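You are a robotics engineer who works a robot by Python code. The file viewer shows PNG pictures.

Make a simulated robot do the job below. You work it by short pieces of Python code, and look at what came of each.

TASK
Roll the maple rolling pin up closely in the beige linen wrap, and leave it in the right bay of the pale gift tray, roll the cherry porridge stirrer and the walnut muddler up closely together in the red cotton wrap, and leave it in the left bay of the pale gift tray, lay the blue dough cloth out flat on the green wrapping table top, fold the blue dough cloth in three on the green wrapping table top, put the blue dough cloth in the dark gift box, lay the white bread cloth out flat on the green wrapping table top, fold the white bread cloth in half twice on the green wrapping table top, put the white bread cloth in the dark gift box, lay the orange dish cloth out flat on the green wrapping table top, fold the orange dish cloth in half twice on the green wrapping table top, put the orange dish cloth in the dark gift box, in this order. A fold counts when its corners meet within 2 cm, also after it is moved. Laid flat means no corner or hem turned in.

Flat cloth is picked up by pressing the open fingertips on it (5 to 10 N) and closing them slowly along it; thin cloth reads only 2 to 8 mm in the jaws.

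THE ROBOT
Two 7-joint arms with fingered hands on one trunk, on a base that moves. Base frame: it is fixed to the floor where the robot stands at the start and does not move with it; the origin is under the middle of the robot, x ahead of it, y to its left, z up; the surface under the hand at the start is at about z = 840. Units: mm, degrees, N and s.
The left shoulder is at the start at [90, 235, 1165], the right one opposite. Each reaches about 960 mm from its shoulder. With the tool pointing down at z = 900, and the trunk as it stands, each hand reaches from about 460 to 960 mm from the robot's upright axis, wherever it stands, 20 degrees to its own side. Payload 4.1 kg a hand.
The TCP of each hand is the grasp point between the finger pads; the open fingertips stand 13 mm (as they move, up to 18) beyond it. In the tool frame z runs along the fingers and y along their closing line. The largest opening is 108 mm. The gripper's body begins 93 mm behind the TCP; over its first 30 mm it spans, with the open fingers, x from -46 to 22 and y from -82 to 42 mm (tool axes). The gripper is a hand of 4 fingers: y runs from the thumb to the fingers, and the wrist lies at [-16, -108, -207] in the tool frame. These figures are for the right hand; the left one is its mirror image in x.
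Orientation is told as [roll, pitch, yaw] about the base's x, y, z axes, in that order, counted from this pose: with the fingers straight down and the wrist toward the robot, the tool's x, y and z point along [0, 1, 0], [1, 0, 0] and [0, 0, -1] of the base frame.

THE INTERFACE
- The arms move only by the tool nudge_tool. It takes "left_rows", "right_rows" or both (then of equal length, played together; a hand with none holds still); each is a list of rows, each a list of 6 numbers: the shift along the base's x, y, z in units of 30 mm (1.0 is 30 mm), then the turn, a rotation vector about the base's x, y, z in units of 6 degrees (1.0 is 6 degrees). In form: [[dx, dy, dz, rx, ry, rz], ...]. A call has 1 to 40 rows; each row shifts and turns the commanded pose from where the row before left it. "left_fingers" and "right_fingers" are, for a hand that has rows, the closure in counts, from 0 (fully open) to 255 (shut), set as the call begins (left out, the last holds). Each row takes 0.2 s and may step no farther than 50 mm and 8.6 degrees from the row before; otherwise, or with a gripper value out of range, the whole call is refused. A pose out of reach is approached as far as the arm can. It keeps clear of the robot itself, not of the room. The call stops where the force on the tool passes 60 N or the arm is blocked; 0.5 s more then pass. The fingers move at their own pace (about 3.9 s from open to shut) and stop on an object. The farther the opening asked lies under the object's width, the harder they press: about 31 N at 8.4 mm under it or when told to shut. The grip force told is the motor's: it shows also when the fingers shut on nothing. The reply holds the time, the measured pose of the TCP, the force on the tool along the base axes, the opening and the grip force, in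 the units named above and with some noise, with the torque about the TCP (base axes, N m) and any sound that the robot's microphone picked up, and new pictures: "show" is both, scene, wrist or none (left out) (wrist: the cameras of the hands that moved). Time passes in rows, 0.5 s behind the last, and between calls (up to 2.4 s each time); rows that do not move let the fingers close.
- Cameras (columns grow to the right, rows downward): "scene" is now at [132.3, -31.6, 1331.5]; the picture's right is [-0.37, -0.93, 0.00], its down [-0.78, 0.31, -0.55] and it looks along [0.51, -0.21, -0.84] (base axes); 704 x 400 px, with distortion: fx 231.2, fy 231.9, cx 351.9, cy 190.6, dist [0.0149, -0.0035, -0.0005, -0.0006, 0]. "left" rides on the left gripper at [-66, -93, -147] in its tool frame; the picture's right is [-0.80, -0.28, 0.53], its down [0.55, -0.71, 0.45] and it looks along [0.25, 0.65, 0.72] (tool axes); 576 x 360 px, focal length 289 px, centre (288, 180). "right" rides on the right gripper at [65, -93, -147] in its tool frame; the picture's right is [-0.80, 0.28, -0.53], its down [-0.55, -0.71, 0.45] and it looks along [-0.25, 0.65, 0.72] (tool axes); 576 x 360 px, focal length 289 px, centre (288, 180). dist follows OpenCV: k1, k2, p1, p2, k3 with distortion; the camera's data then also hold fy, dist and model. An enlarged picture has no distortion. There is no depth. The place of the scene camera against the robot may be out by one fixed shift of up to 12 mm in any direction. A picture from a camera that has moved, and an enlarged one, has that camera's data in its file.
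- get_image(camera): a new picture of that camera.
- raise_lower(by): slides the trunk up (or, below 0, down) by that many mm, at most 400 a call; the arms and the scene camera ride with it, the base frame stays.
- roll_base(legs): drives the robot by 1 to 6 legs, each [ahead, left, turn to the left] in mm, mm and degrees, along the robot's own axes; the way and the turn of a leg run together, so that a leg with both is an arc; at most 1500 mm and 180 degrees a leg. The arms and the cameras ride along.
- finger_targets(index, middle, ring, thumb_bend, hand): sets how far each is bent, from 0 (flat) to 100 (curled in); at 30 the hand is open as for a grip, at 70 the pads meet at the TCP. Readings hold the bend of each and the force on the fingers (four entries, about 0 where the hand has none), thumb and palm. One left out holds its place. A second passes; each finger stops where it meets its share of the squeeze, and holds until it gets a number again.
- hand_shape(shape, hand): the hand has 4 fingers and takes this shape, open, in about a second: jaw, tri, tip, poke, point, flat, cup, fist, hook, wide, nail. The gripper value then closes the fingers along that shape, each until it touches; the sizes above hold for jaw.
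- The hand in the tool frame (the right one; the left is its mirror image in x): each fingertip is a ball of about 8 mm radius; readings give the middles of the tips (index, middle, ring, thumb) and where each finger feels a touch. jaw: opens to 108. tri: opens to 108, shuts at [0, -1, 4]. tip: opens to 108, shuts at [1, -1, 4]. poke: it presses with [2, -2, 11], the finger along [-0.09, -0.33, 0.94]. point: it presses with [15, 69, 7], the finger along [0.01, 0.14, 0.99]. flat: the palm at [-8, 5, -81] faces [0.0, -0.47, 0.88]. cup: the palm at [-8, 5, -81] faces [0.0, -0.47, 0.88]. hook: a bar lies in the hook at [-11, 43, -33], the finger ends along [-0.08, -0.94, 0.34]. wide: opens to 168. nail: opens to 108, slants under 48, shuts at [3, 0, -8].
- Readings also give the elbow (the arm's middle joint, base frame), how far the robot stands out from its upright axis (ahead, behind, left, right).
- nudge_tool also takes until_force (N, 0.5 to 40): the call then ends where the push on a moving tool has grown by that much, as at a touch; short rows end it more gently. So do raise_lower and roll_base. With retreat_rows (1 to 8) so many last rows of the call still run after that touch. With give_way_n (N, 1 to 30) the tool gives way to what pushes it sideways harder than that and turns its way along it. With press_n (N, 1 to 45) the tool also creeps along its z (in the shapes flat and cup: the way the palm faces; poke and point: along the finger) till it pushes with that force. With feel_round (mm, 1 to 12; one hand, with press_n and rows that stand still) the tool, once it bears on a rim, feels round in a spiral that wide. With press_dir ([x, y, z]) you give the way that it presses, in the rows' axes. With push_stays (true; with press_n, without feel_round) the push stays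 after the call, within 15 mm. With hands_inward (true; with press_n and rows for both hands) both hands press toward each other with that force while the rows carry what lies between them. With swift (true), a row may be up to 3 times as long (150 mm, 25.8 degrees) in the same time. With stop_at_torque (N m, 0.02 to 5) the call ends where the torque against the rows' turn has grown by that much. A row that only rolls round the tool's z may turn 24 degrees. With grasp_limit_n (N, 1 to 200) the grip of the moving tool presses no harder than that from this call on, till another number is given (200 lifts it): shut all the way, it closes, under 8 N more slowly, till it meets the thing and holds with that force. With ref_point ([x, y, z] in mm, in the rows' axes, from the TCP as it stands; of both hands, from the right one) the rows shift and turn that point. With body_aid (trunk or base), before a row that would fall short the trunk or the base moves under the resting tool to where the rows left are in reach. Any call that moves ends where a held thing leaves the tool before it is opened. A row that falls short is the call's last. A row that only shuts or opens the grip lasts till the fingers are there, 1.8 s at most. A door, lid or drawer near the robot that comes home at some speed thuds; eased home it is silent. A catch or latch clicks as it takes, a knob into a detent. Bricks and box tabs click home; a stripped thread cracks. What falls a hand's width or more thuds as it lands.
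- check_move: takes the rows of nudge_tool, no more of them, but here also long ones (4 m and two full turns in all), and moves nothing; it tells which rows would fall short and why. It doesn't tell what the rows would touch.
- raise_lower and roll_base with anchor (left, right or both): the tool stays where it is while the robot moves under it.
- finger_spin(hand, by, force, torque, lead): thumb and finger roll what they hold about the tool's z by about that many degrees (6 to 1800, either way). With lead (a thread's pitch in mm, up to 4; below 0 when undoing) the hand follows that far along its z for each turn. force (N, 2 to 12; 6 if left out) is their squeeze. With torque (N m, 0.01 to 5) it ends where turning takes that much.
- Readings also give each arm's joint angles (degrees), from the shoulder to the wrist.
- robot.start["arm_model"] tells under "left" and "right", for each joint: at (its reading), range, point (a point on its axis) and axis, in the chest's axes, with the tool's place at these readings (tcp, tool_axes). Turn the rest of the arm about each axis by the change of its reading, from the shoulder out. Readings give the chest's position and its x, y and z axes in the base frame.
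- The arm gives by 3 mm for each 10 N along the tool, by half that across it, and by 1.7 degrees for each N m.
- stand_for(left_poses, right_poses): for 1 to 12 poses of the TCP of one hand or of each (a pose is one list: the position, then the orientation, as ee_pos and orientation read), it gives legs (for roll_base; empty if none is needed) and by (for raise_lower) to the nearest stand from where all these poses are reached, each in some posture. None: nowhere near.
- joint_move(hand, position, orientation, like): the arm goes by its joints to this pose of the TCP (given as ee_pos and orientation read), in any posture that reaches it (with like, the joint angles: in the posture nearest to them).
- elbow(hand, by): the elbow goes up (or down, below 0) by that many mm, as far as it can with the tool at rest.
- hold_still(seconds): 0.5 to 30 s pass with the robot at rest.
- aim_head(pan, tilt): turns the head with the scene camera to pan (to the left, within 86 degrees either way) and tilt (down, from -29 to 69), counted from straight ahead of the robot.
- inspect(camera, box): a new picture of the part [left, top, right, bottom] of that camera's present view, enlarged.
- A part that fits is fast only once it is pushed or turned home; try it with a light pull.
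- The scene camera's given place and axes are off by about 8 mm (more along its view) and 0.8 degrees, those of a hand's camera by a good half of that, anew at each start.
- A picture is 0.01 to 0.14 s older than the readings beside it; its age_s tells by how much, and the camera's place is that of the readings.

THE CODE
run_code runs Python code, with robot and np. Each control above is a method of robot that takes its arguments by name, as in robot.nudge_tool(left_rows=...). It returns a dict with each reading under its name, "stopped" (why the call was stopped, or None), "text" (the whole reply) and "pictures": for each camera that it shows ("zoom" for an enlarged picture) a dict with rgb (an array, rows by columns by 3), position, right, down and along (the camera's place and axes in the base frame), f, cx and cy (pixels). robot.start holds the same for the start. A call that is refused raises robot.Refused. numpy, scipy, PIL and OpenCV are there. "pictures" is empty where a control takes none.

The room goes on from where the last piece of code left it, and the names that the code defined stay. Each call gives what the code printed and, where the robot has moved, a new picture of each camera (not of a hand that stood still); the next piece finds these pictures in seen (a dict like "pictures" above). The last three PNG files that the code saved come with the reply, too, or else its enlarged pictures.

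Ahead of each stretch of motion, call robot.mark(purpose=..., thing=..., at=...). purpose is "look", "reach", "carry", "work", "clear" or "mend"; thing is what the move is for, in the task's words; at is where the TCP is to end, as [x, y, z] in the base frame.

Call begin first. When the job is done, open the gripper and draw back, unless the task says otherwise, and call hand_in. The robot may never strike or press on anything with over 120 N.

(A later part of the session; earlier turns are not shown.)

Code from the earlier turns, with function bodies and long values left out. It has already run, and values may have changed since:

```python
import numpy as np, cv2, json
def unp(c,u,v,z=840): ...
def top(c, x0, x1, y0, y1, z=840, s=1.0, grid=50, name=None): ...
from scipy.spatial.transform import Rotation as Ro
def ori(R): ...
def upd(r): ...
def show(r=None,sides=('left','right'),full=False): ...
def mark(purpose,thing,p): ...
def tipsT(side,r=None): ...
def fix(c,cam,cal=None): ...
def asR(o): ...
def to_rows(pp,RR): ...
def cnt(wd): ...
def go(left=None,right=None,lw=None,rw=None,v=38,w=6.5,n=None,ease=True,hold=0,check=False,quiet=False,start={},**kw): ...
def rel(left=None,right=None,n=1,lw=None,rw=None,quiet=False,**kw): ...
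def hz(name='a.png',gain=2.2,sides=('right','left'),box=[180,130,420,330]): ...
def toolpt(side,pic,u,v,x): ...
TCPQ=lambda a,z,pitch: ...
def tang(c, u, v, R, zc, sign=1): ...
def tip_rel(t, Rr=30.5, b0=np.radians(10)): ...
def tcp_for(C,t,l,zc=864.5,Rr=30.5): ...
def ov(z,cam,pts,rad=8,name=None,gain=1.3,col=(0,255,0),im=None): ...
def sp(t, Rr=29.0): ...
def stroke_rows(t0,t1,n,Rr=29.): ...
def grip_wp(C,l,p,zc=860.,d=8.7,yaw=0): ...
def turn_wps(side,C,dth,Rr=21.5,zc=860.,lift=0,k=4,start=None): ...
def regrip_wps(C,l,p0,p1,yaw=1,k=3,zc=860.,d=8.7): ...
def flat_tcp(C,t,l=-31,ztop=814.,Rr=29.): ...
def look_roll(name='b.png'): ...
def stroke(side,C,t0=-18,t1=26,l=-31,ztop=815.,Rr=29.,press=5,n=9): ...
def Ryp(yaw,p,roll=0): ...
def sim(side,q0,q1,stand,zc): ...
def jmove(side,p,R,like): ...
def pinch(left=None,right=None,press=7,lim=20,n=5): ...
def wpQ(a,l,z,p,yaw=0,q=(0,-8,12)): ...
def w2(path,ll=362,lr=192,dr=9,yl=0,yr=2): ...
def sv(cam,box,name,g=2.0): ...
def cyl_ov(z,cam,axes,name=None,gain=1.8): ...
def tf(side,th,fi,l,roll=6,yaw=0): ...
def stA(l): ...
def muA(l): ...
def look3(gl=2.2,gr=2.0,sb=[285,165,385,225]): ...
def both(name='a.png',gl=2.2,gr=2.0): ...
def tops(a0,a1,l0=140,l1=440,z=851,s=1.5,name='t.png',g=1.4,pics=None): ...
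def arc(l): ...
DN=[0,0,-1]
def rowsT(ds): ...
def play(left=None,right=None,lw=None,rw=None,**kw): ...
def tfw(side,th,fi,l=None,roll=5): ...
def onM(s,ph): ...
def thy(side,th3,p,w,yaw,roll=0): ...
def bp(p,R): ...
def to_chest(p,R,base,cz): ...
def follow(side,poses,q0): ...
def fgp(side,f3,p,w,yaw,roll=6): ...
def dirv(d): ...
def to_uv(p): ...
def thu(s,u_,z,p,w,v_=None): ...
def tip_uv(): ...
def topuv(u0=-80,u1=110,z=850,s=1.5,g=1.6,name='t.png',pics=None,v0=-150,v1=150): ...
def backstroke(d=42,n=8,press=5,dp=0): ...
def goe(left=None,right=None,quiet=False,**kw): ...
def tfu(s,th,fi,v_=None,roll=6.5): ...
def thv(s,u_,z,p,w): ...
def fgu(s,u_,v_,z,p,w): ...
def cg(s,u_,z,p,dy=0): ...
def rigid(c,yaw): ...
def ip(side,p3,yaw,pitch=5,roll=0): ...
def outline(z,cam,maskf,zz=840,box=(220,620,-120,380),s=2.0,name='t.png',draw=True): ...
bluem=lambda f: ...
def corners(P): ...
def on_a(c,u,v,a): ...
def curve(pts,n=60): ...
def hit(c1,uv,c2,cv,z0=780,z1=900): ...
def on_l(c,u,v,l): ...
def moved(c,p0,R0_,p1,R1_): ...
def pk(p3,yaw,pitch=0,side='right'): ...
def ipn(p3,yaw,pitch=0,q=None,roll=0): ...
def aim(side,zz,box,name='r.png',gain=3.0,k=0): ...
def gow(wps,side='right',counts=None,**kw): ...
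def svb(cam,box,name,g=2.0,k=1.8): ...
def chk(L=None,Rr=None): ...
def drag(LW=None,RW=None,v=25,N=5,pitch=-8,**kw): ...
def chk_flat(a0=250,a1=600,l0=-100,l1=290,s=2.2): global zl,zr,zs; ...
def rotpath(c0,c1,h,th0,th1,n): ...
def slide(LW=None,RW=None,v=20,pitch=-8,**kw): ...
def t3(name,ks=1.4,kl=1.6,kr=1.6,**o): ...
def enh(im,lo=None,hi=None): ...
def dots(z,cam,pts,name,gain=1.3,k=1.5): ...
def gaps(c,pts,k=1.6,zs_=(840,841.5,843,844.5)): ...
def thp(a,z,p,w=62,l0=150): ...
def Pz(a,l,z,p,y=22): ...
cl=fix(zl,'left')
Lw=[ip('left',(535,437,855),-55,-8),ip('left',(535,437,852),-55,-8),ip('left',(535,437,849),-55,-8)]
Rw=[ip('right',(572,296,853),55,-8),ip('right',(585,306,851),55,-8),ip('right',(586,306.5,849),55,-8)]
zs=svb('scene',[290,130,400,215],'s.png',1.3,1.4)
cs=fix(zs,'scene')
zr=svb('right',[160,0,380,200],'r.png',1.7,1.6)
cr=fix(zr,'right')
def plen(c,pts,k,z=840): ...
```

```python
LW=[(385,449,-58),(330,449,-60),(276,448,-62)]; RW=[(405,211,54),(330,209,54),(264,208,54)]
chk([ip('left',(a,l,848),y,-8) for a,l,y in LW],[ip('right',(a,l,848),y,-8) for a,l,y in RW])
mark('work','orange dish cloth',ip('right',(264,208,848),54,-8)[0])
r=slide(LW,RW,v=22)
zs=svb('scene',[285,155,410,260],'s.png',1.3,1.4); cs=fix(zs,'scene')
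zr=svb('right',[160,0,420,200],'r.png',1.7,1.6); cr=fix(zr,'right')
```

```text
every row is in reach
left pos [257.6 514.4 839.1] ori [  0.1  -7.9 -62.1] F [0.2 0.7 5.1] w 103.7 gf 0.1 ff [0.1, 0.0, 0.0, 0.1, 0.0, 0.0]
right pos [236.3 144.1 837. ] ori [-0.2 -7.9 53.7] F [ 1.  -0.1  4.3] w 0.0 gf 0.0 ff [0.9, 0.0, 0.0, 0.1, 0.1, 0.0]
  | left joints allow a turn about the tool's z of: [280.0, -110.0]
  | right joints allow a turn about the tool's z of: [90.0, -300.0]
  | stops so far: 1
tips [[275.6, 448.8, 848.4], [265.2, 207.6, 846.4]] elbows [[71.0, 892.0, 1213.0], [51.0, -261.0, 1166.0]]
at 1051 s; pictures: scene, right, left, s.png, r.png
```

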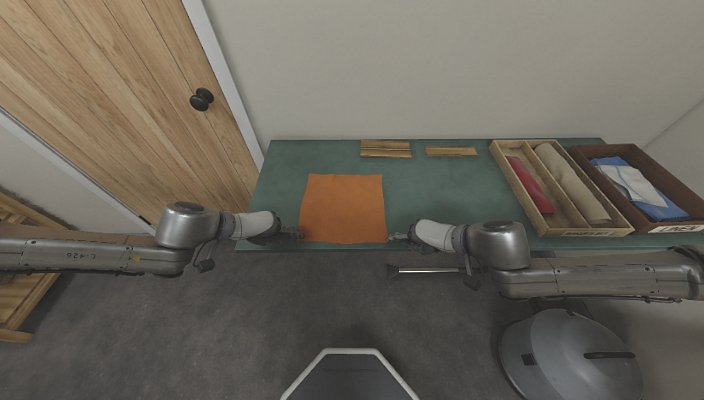

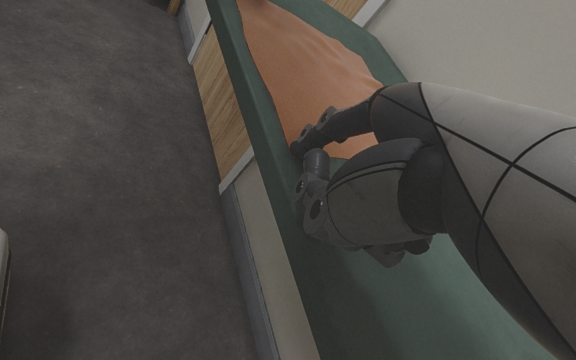

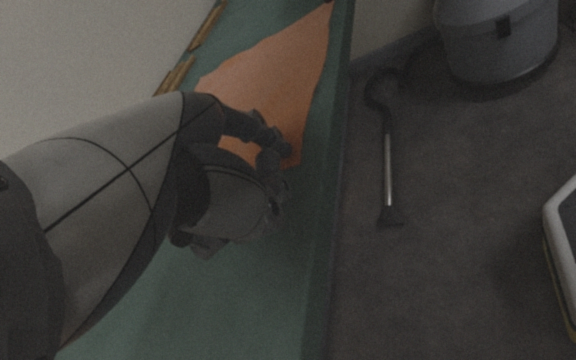

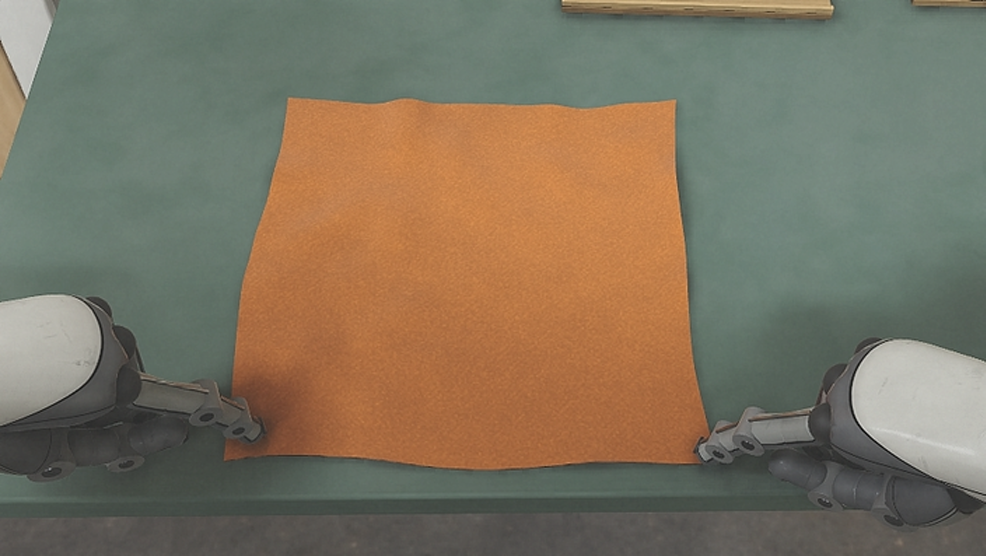

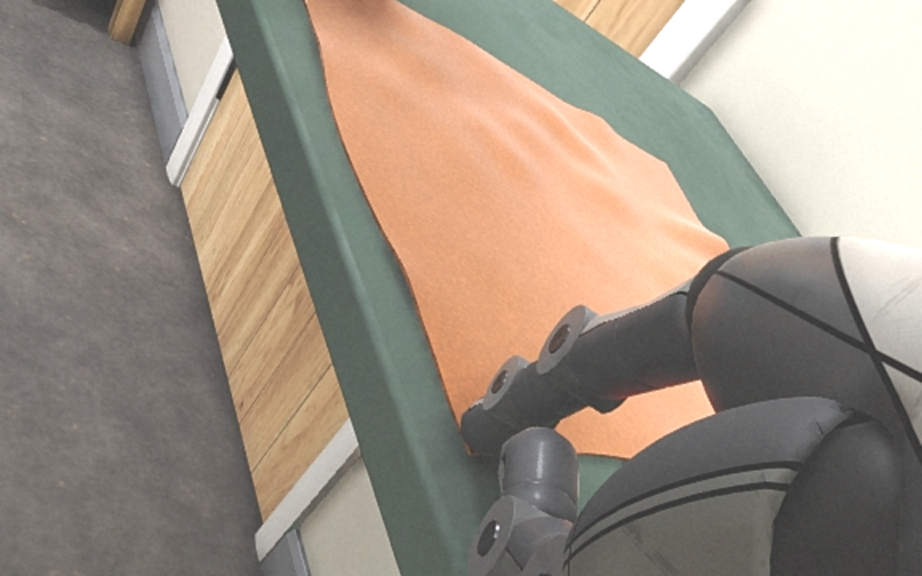

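```python
Lw=[ip('left',(276,449,866),-62,-8),ip('left',(300,440,905),-62,-8)]
Rw=[ip('right',(265,208,866),54,-8),ip('right',(298,222,905),56,-8)]
mark('clear','orange dish cloth',Rw[-1][0])
r=goe(left=Lw,right=Rw,v=16,hold=2)
zs=svb('scene',[285,155,410,260],'s.png',1.3,1.4); cs=fix(zs,'scene')
top(cs,230,560,180,490,z=840,s=2.6,grid=10,name='t.png');
zr=svb('right',[160,20,460,260],'r.png',1.7,1.6); cr=fix(zr,'right')
```

```text
left pos [281.  506.9 893.1] ori [  0.   -7.6 -62.2] F [-1.6 -0.5  2.6] w 0.0 gf 0.2 ff [0.0, 0.0, 0.0, 0.0, 0.0, 0.0]
right pos [272.5 157.7 892.7] ori [ 0.2 -7.6 55.9] F [-0.9  0.5  0.1] w 0.0 gf 0.1 ff [0.0, 0.0, 0.0, 0.1, 0.0, 0.0]
  | left joints allow a turn about the tool's z of: [290.0, -130.0]
  | right joints allow a turn about the tool's z of: [120.0, -300.0]
  | stops so far: 1
at 1053 s; pictures: scene, right, left, s.png, t.png, r.png
```

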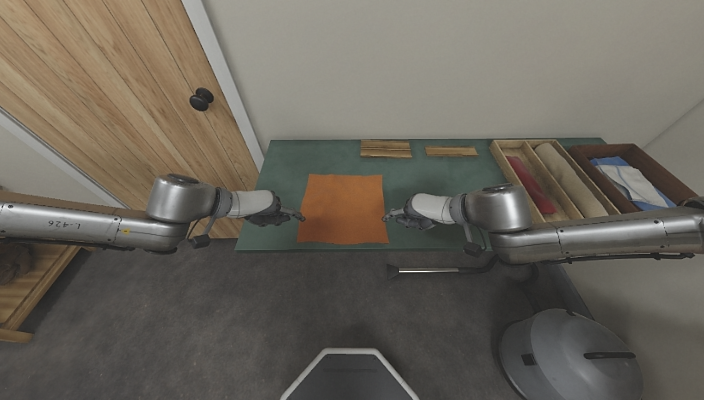

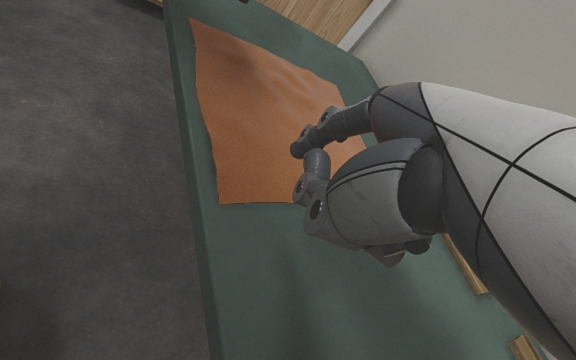

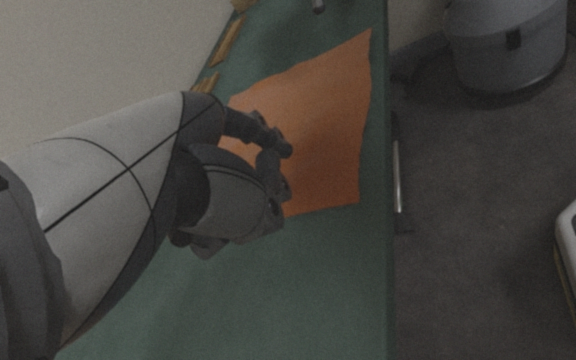

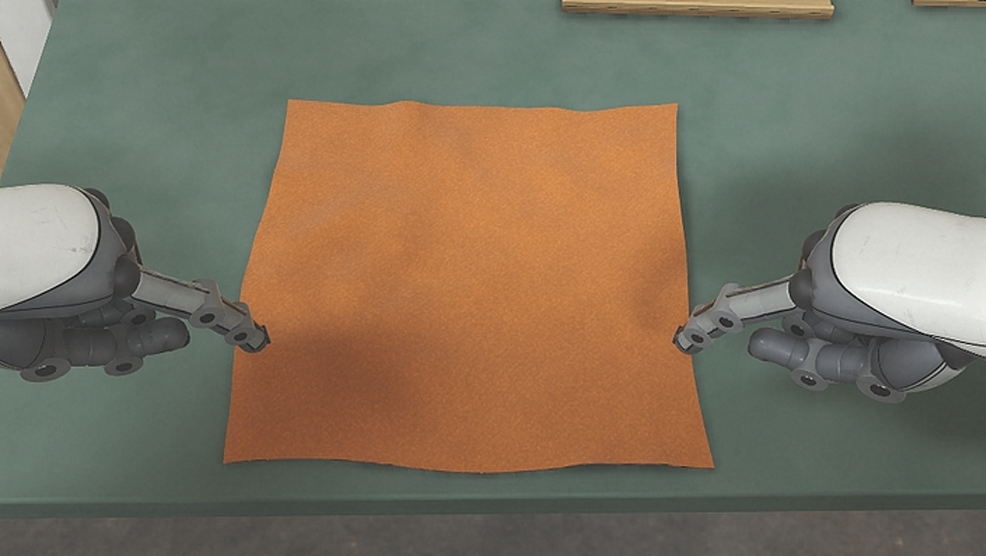

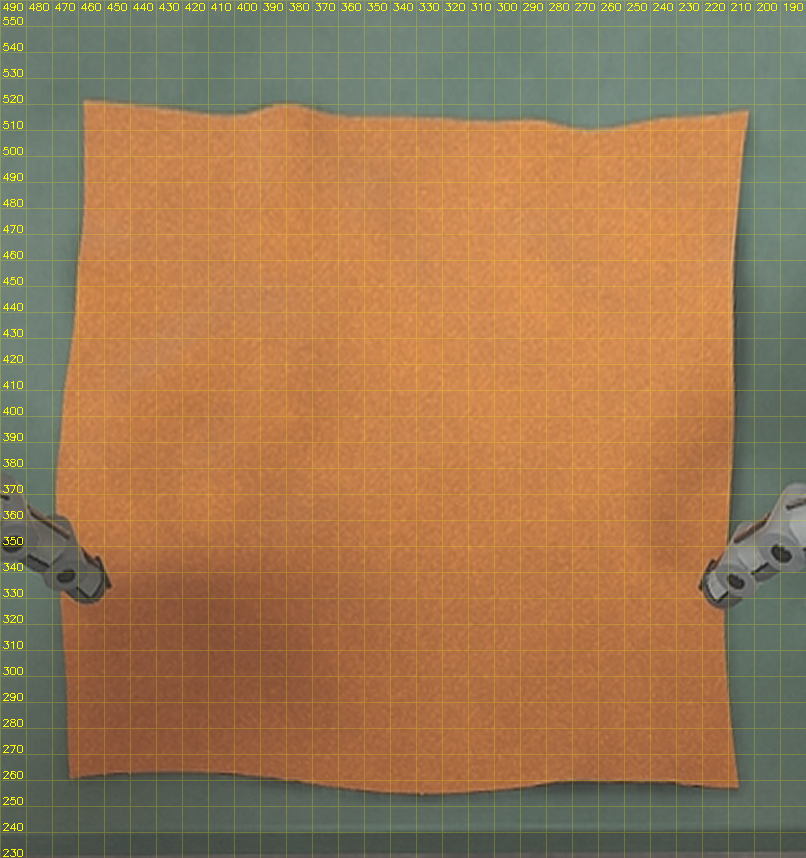

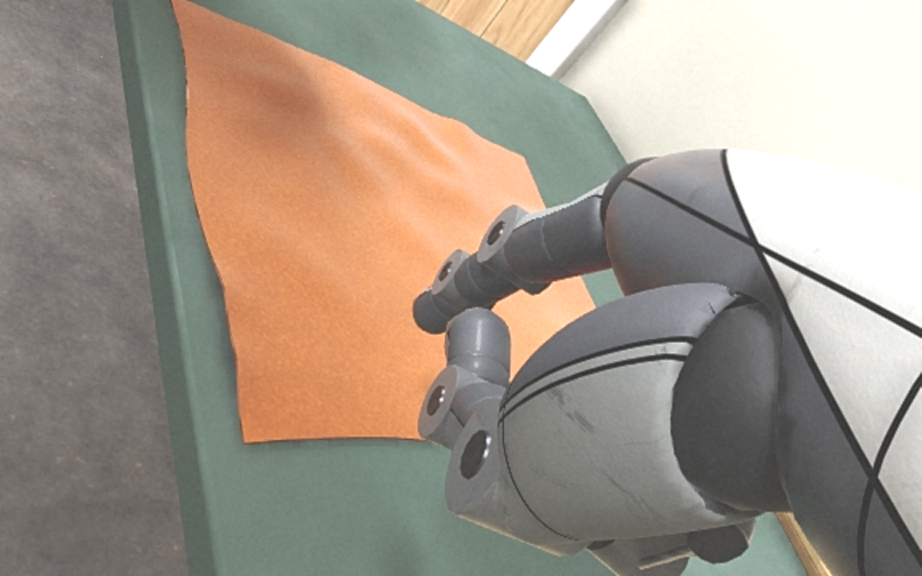

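```python
Lw=[ip('left',(311,430,875),-62,-8),ip('left',(313,428,849),-62,-8)]
Rw=[ip('right',(307,239,875),56,-8),ip('right',(309,242,848),56,-8)]
mark('work','orange dish cloth',ip('right',(256,224,848),48,-8)[0])
r=goe(left=Lw,right=Rw,v=16,quiet=True)
r=rel(left=(0,0,0),right=(0,0,0),n=3,press_n=5,press_dir=DN,quiet=True)
print(tipsT('left')[0].round(1),tipsT('right')[0].round(1))
r=slide([(256,411,-52)],[(256,224,50)],v=14)
zs=svb('scene',[290,175,410,275],'s.png',1.3,1.4); cs=fix(zs,'scene')
zr=svb('right',[120,20,400,240],'r.png',1.7,1.6); cr=fix(zr,'right')
zl=svb('left',[200,20,480,240],'l.png',2.1,1.6); cl=fix(zl,'left')
```

```text
[312.2 427.2 847.7] [309.  242.8 847.5]
left pos [226.  473.3 838.9] ori [  0.1  -8.2 -52.1] F [-0.6  0.1  4.3] w 103.7 gf 0.1 ff [0.0, 0.1, 0.0, 0.1, 0.1, 0.1]
right pos [223.7 162.7 837.9] ori [ 0.2 -8.2 50.2] F [ 1.2 -0.4  3.5] w 103.7 gf 0.0 ff [0.0, 0.0, 0.0, 0.0, 0.0, 0.0]
  | left joints allow a turn about the tool's z of: [240.0, -80.0]
  | right joints allow a turn about the tool's z of: [110.0, -230.0]
  | stops so far: 1
tips [[255.1, 412.0, 848.3], [254.4, 223.3, 847.7]] elbows [[62.0, 888.0, 1161.0], [49.0, -256.0, 1143.0]]
at 1058 s; pictures: scene, right, left, s.png, r.png, l.png
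```

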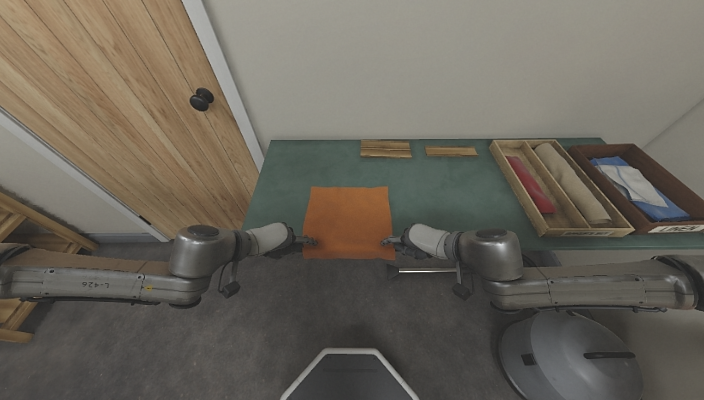

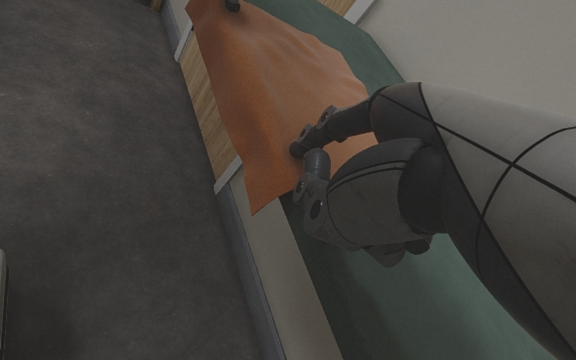

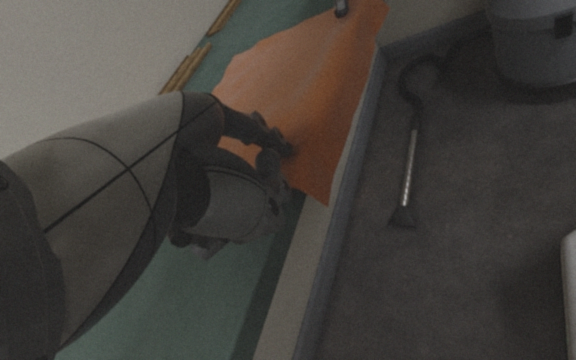

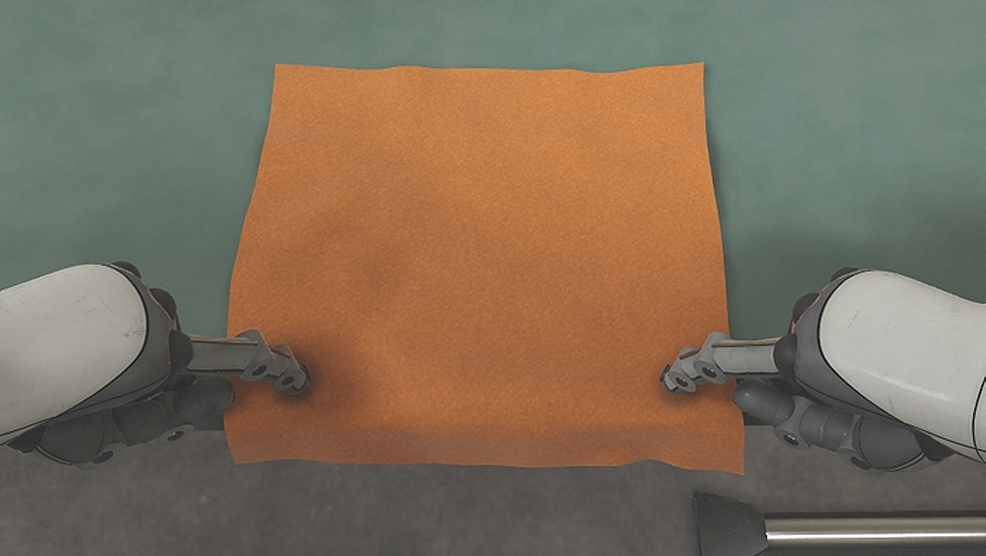

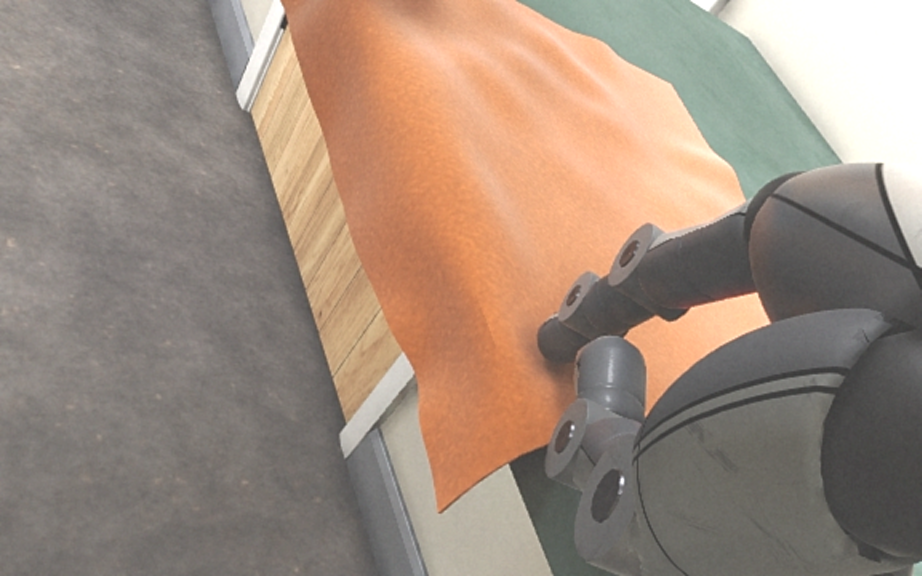

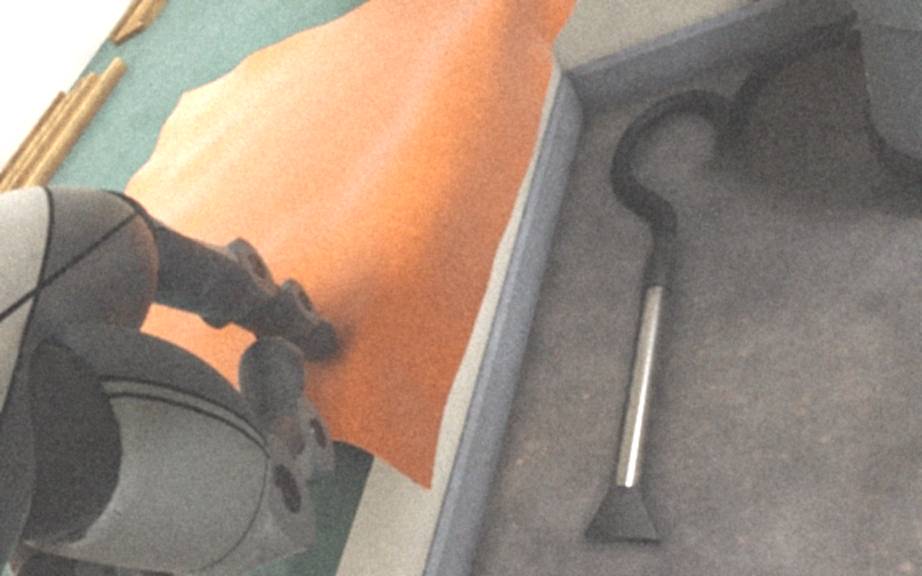

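```python
t3('near-right',s=(743,473),r=(440,512)); t3('near-left',s=(234,464),l=(430,488))
FL=unp(cs,275/1.4,64/1.4,840); FRc=unp(cs,704/1.4,62/1.4,840); print(FL,FRc)
LL={'left':413.,'right':221.}; SG={'left':-1,'right':1}
def th2(s,a,z,p,w=60): return thy(s,(a,LL[s]+SG[s]*(a-222)*np.tan(np.radians(22)),z),p,w,22*SG[s])
def app(s):
    g=SG[s]; l0=LL[s]
    return [ip(s,(254,l0,866),48*g,-8),(np.array([215,l0-g*32,905.]),Ryp(26*g,-22))],[(np.array([196,l0-g*14,885.]),Ryp(22*g,-45)),th2(s,185,812,-62),th2(s,199,796,-66)]
def arcR(s,th,R0_=None):
    R0_=Ryp(22*SG[s],-62) if R0_ is None else R0_
    return Ro.from_euler('y',th,degrees=True).as_matrix()@R0_
ARC=[(236,870,5),(263,901,18),(296,932,35),(338,953,58),(385,933,80),(420,900,97),(439,878,106),(446,867,110)]
Ws={s:app(s)[0]+app(s)[1]+[th2(s,236,792,-66),th2(s,222,826,-64),(np.array([223,LL[s],847.]),Ryp(22*SG[s],-62))]+[(np.array([a,LL[s],z],float),arcR(s,t)) for a,z,t in ARC] for s in LL}
print(ori(Ws['right'][-1][1]).round(1), (Ws['right'][-1][1]).round(2))
chk(Ws['left'],Ws['right'])
```

```text
near-right [221.9 189.2 810.1] [[0.7, -1.7], [-2.9, -0.4]]
near-left [223.  442.7 814.6] [[0.7, 2.1], [-3.5, 0.3]]
[463.01894269 444.71390556 840.        ] [463.96355026 187.63708605 840.        ]
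[30.  45.3 14.5] [[ 0.13  0.68 -0.72]
 [ 0.93  0.18  0.33]
 [ 0.35 -0.71 -0.61]]
every row is in reach
at 1058 s; pictures: scene
```

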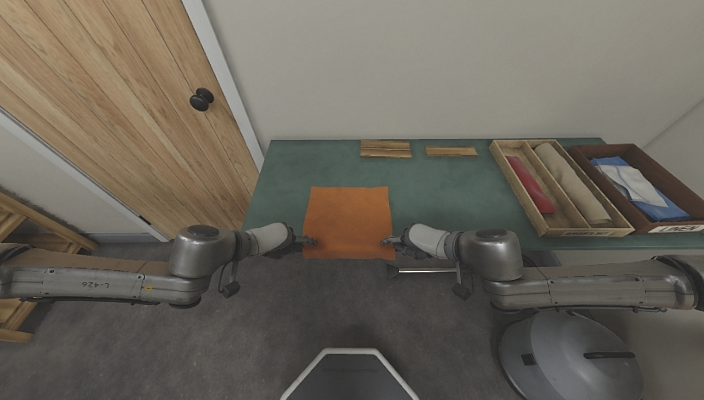

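```python
mark('reach','orange dish cloth',app('right')[1][-1][0])
r=goe(left=app('left')[0],right=app('right')[0],v=22,quiet=True)
r=upd(robot.hand_shape(shape='jaw',hand='right')); r=upd(robot.hand_shape(shape='jaw',hand='left'))
r=goe(left=app('left')[1],right=app('right')[1],lw=60,rw=60,v=20,w=6,hold=1,grasp_limit_n=12)
show(full=True)
zs=svb('scene',[290,175,410,275],'s.png',1.3,1.4); cs=fix(zs,'scene')
zr=svb('right',[120,120,400,340],'r.png',2.2,1.6); cr=fix(zr,'right')
zl=svb('left',[120,120,400,340],'l.png',2.6,1.6); cl=fix(zl,'left')
```

```text
left pos [210.1 415.7 832.1] ori [ -0.8 -66.  -21.1] F [-1.9 -0.6  1.8] w 59.8 gf 0.0 ff [0.1, 0.0, 0.0, 0.1, 0.0, 0.0]
right pos [210.3 218.8 832.3] ori [  0.  -65.8  21.9] F [ 2.3 -1.2 -2.4] w 60.3 gf 0.1 ff [0.1, 0.0, 0.0, 0.0, 0.0, 0.1]
  | left joints allow a turn about the tool's z of: [240.0, -170.0]
  | right joints allow a turn about the tool's z of: [170.0, -240.0]
  | stops so far: 1
left pos [210.1 415.7 832.1] ori [ -0.8 -66.  -21.1] F [-1.9 -0.6  1.8] w 59.8 gf 0.0 ff [0.1, 0.0, 0.0, 0.1, 0.0, 0.0]
   q [32.2, 44.6, -111.3, 103.0, -86.8, -92.3, 129.6] elbow [ 73. 786. 999.] tips [[224.5, 401.6, 863.7], [230.4, 418.6, 864.8], [235.0, 435.6, 867.0], [199.8, 424.2, 796.5]]
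right pos [210.3 218.8 832.3] ori [  0.  -65.8  21.9] F [ 2.3 -1.2 -2.4] w 60.3 gf 0.1 ff [0.1, 0.0, 0.0, 0.0, 0.0, 0.1]
   q [24.8, 45.9, -100.2, 103.0, -92.0, -82.4, 128.9] elbow [  25. -169.  985.] tips [[225.1, 233.2, 864.9], [231.9, 216.0, 865.2], [234.5, 199.4, 867.6], [200.0, 210.1, 796.5]]
  | left joints allow a turn about the tool's z of: [240.0, -170.0]
  | right joints allow a turn about the tool's z of: [170.0, -240.0]
  | stops so far: 1
at 1065 s; pictures: scene, right, left, s.png, r.png, l.png
```

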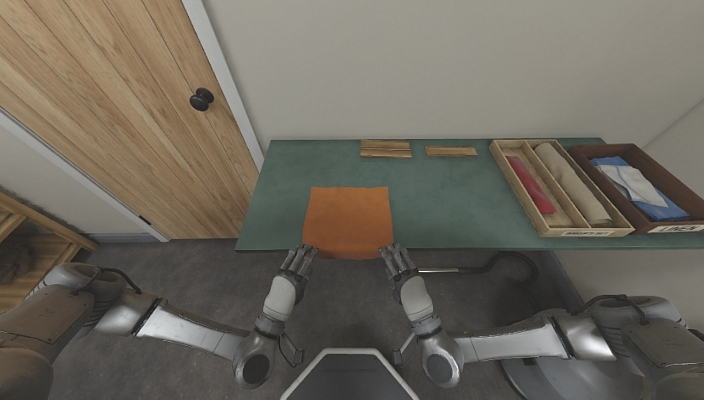

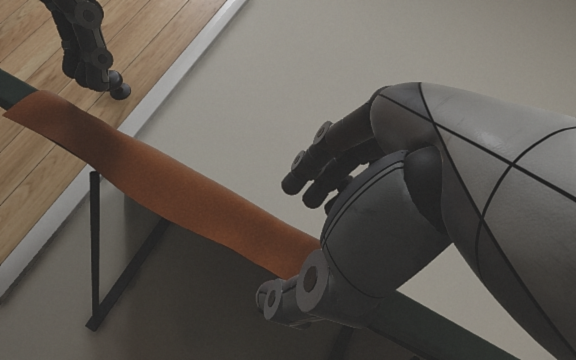

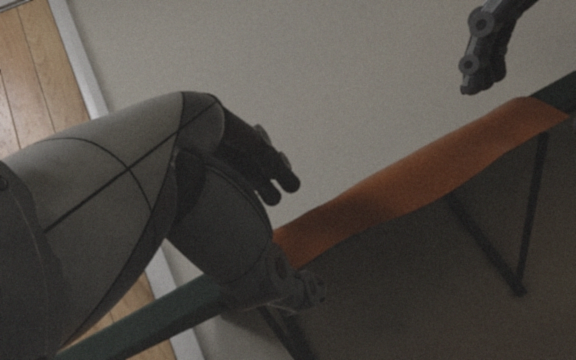

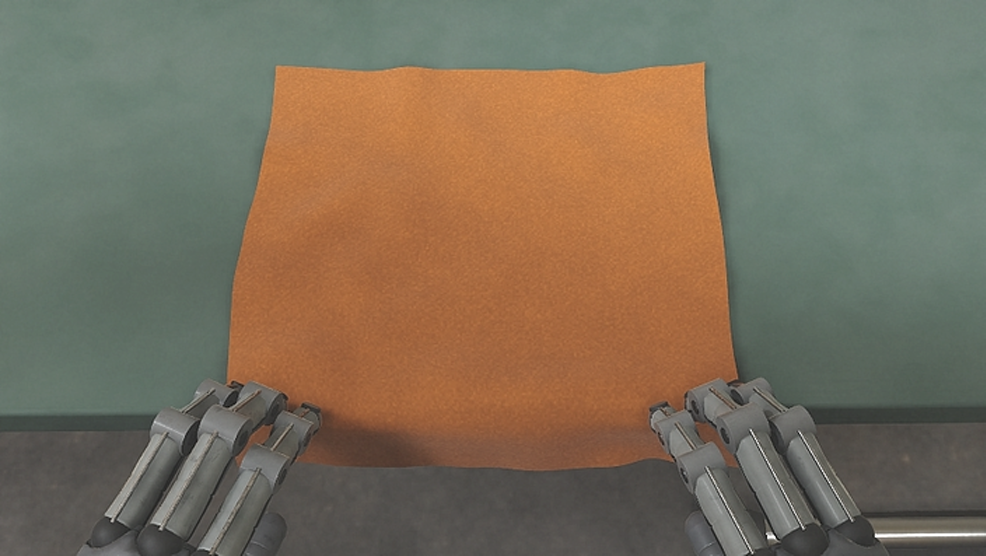

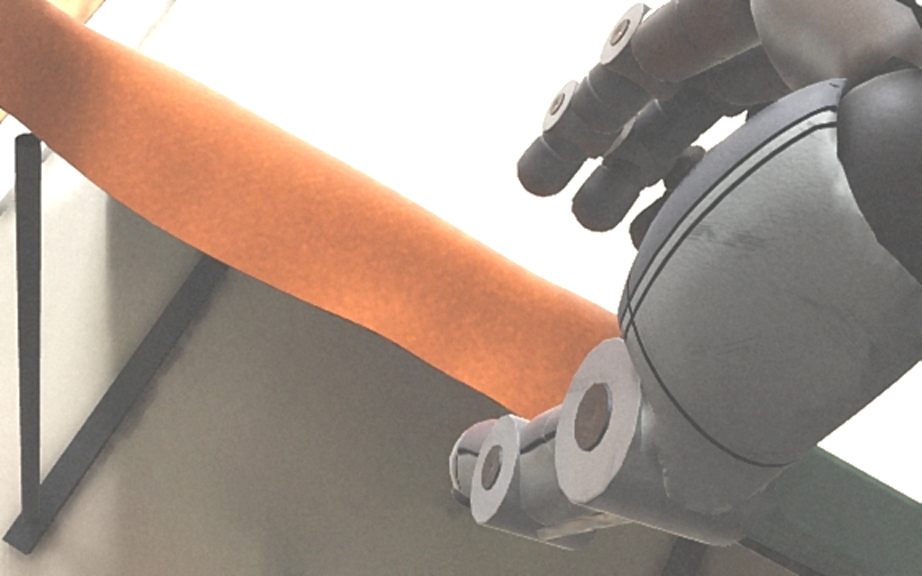

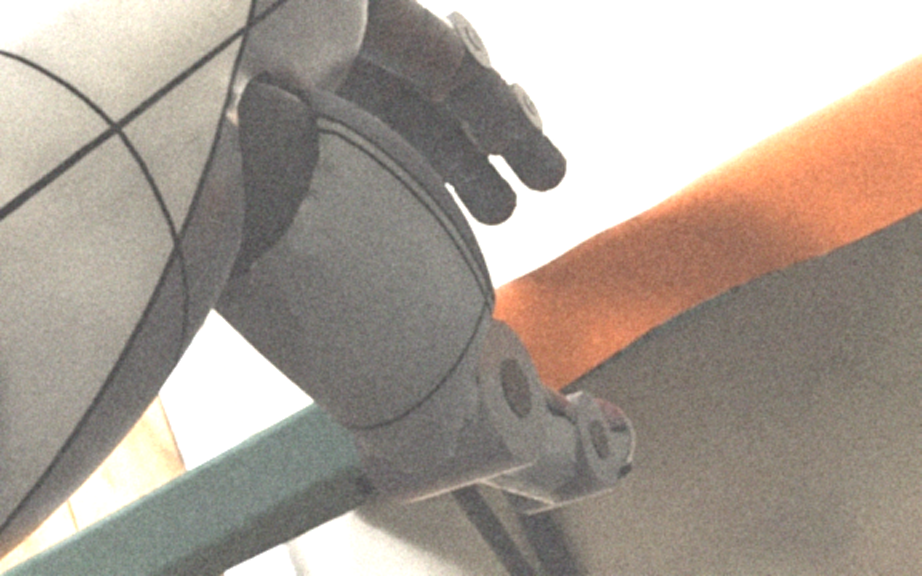

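```python
print(on_a(cr,500/1.6,403/1.6,228).round(), on_a(cl,600/1.6,365/1.6,228).round())
W={s:[th2(s,207,790,-66,64),th2(s,242,790,-66,64),th2(s,240,799,-66,64),th2(s,231,808,-66,64),th2(s,226,817,-65,64),th2(s,223,826,-64,64)] for s in LL}
mark('reach','orange dish cloth',W['right'][-1][0])
r=goe(left=W['left'],right=W['right'],lw=64,rw=64,v=8,hold=1)
print(tipsT('left')[3].round(1),tipsT('right')[3].round(1))
zs=svb('scene',[290,175,410,275],'s.png',1.3,1.4); cs=fix(zs,'scene')
zr=svb('right',[160,200,360,340],'r.png',2.2,1.6); cr=fix(zr,'right')
zl=svb('left',[216,200,416,340],'l.png',2.6,1.6); cl=fix(zl,'left')
```

```text
[228. 214. 806.] [228. 411. 810.]
left pos [236.6 405.2 864.5] ori [  0.2 -63.8 -22. ] F [-2.9 -1.3  0.9] w 62.9 gf 0.0 ff [0.1, 0.0, 0.0, 0.1, 0.0, 0.1]
right pos [236.4 229.  863.8] ori [ -0.2 -64.1  22.2] F [ 3.4 -1.7 -3.5] w 62.9 gf 0.0 ff [0.1, 0.0, 0.1, 0.0, 0.0, 0.0]
  | left joints allow a turn about the tool's z of: [260.0, -170.0]
  | right joints allow a turn about the tool's z of: [170.0, -260.0]
  | stops so far: 1
[224.3 414.1 827.8] [224.6 219.6 827.7]
at 1068 s; pictures: scene, right, left, s.png, r.png, l.png
```

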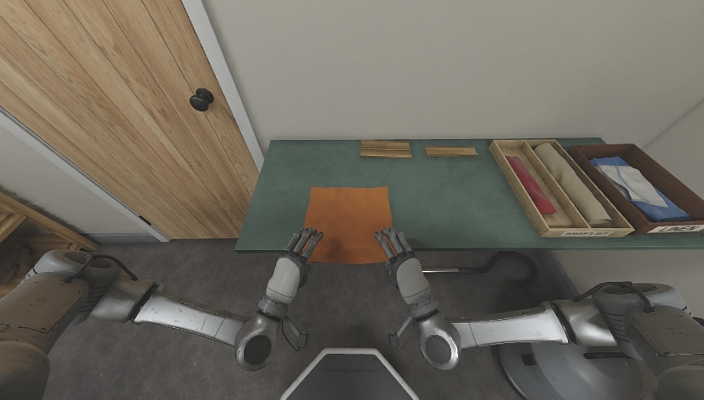

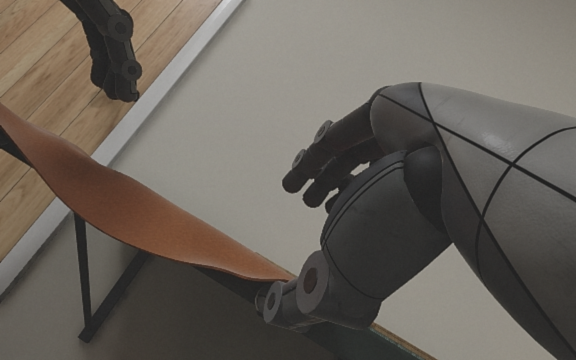

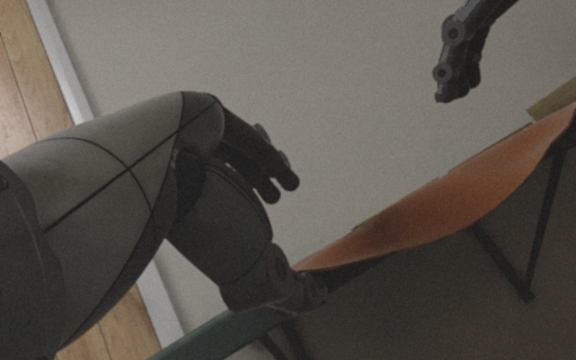

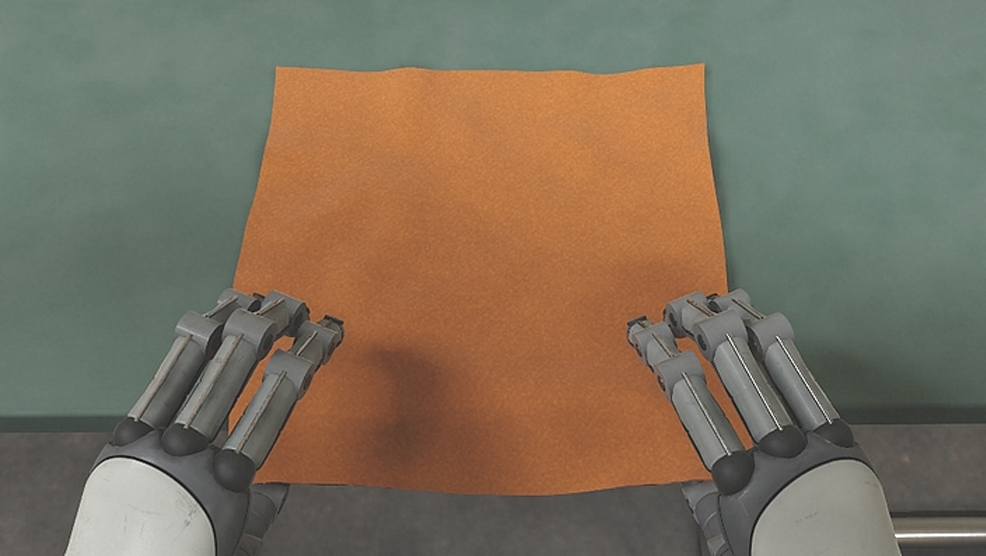

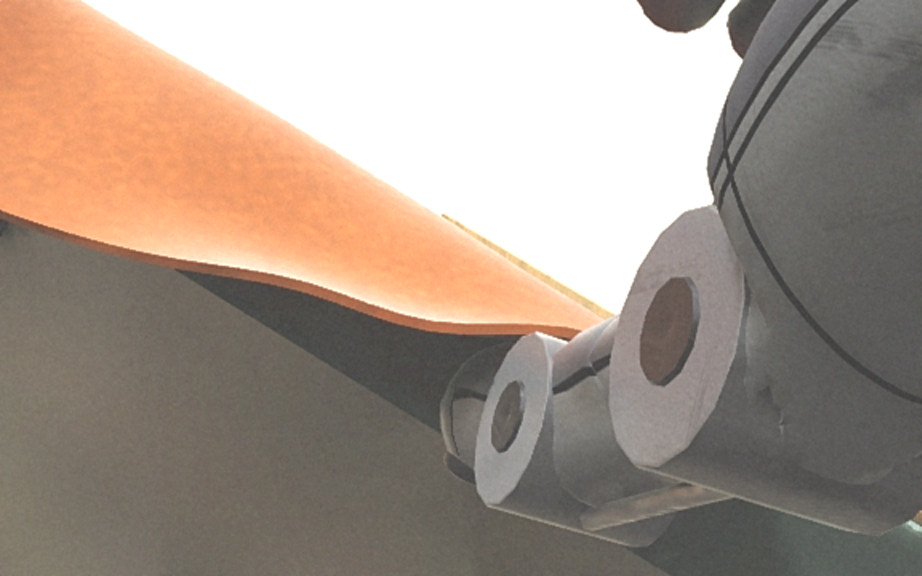

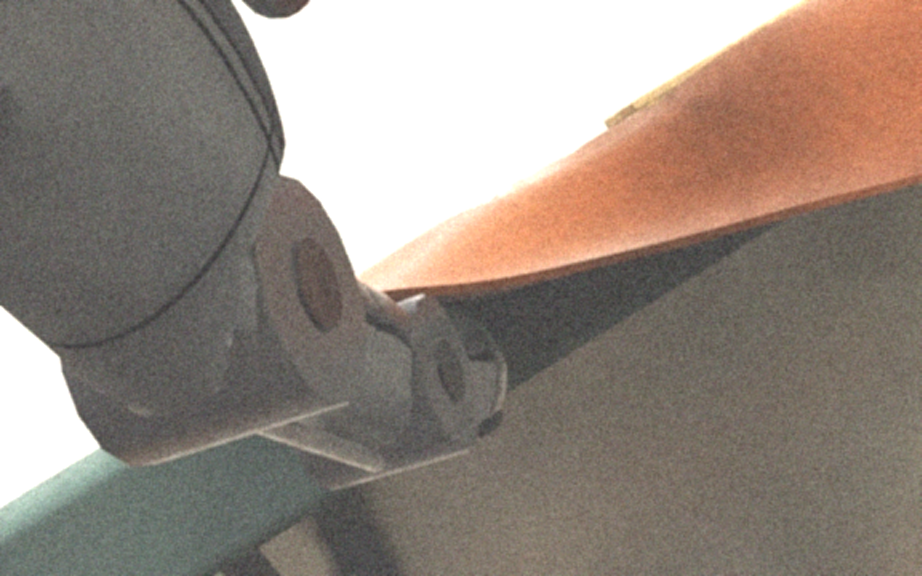

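```python
G={s:(np.array([225,LL[s]+SG[s]*1.5,848.]),Ryp(22*SG[s],-62)) for s in LL}
mark('reach','orange dish cloth',G['right'][0])
r=go(left=[G['left']],right=[G['right']],lw=0,rw=0,n=11,ease=False,hold=3,grasp_limit_n=12)
show(full=True)
zs=svb('scene',[290,175,410,275],'s.png',1.3,1.4); cs=fix(zs,'scene')
zr=svb('right',[160,150,360,290],'r.png',2.2,1.6); cr=fix(zr,'right')
zl=svb('left',[216,150,416,290],'l.png',2.6,1.6); cl=fix(zl,'left')
```

```text
left pos [225.1 411.3 847.7] ori [ -0.2 -62.2 -22.2] F [-1.2 -1.6  1.6] w 0.0 gf 12.8 ff [0.0, 0.1, 0.0, 0.1, 0.1, 0.1]
right pos [224.7 222.2 848.6] ori [  0.1 -62.4  21.9] F [ 2.4  0.4 -0.8] w 0.0 gf 12.1 ff [0.1, 0.1, 0.0, 0.0, 0.0, 0.0]
  | left joints allow a turn about the tool's z of: [250.0, -170.0]
  | right joints allow a turn about the tool's z of: [170.0, -250.0]
  | stops so far: 1
left pos [225.1 411.3 847.7] ori [ -0.2 -62.2 -22.2] F [-1.2 -1.6  1.6] w 0.0 gf 12.8 ff [0.0, 0.1, 0.0, 0.1, 0.1, 0.1]
   q [34.7, 46.7, -110.8, 108.1, -82.4, -88.4, 127.0] elbow [  84.  794. 1016.] tips [[226.2, 401.6, 847.8], [234.0, 418.9, 847.3], [236.5, 435.6, 848.2], [223.2, 410.7, 836.4]]
right pos [224.7 222.2 848.6] ori [  0.1 -62.4  21.9] F [ 2.4  0.4 -0.8] w 0.0 gf 12.1 ff [0.1, 0.1, 0.0, 0.0, 0.0, 0.0]
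   q [27.1, 47.6, -99.9, 107.9, -87.0, -79.3, 125.7] elbow [  36. -176.  999.] tips [[226.0, 232.0, 848.4], [234.1, 216.6, 847.2], [235.9, 196.4, 847.3], [222.6, 221.7, 837.4]]
  | left joints allow a turn about the tool's z of: [250.0, -170.0]
  | right joints allow a turn about the tool's z of: [170.0, -250.0]
  | stops so far: 1
at 1072 s; pictures: scene, right, left, s.png, r.png, l.png
```

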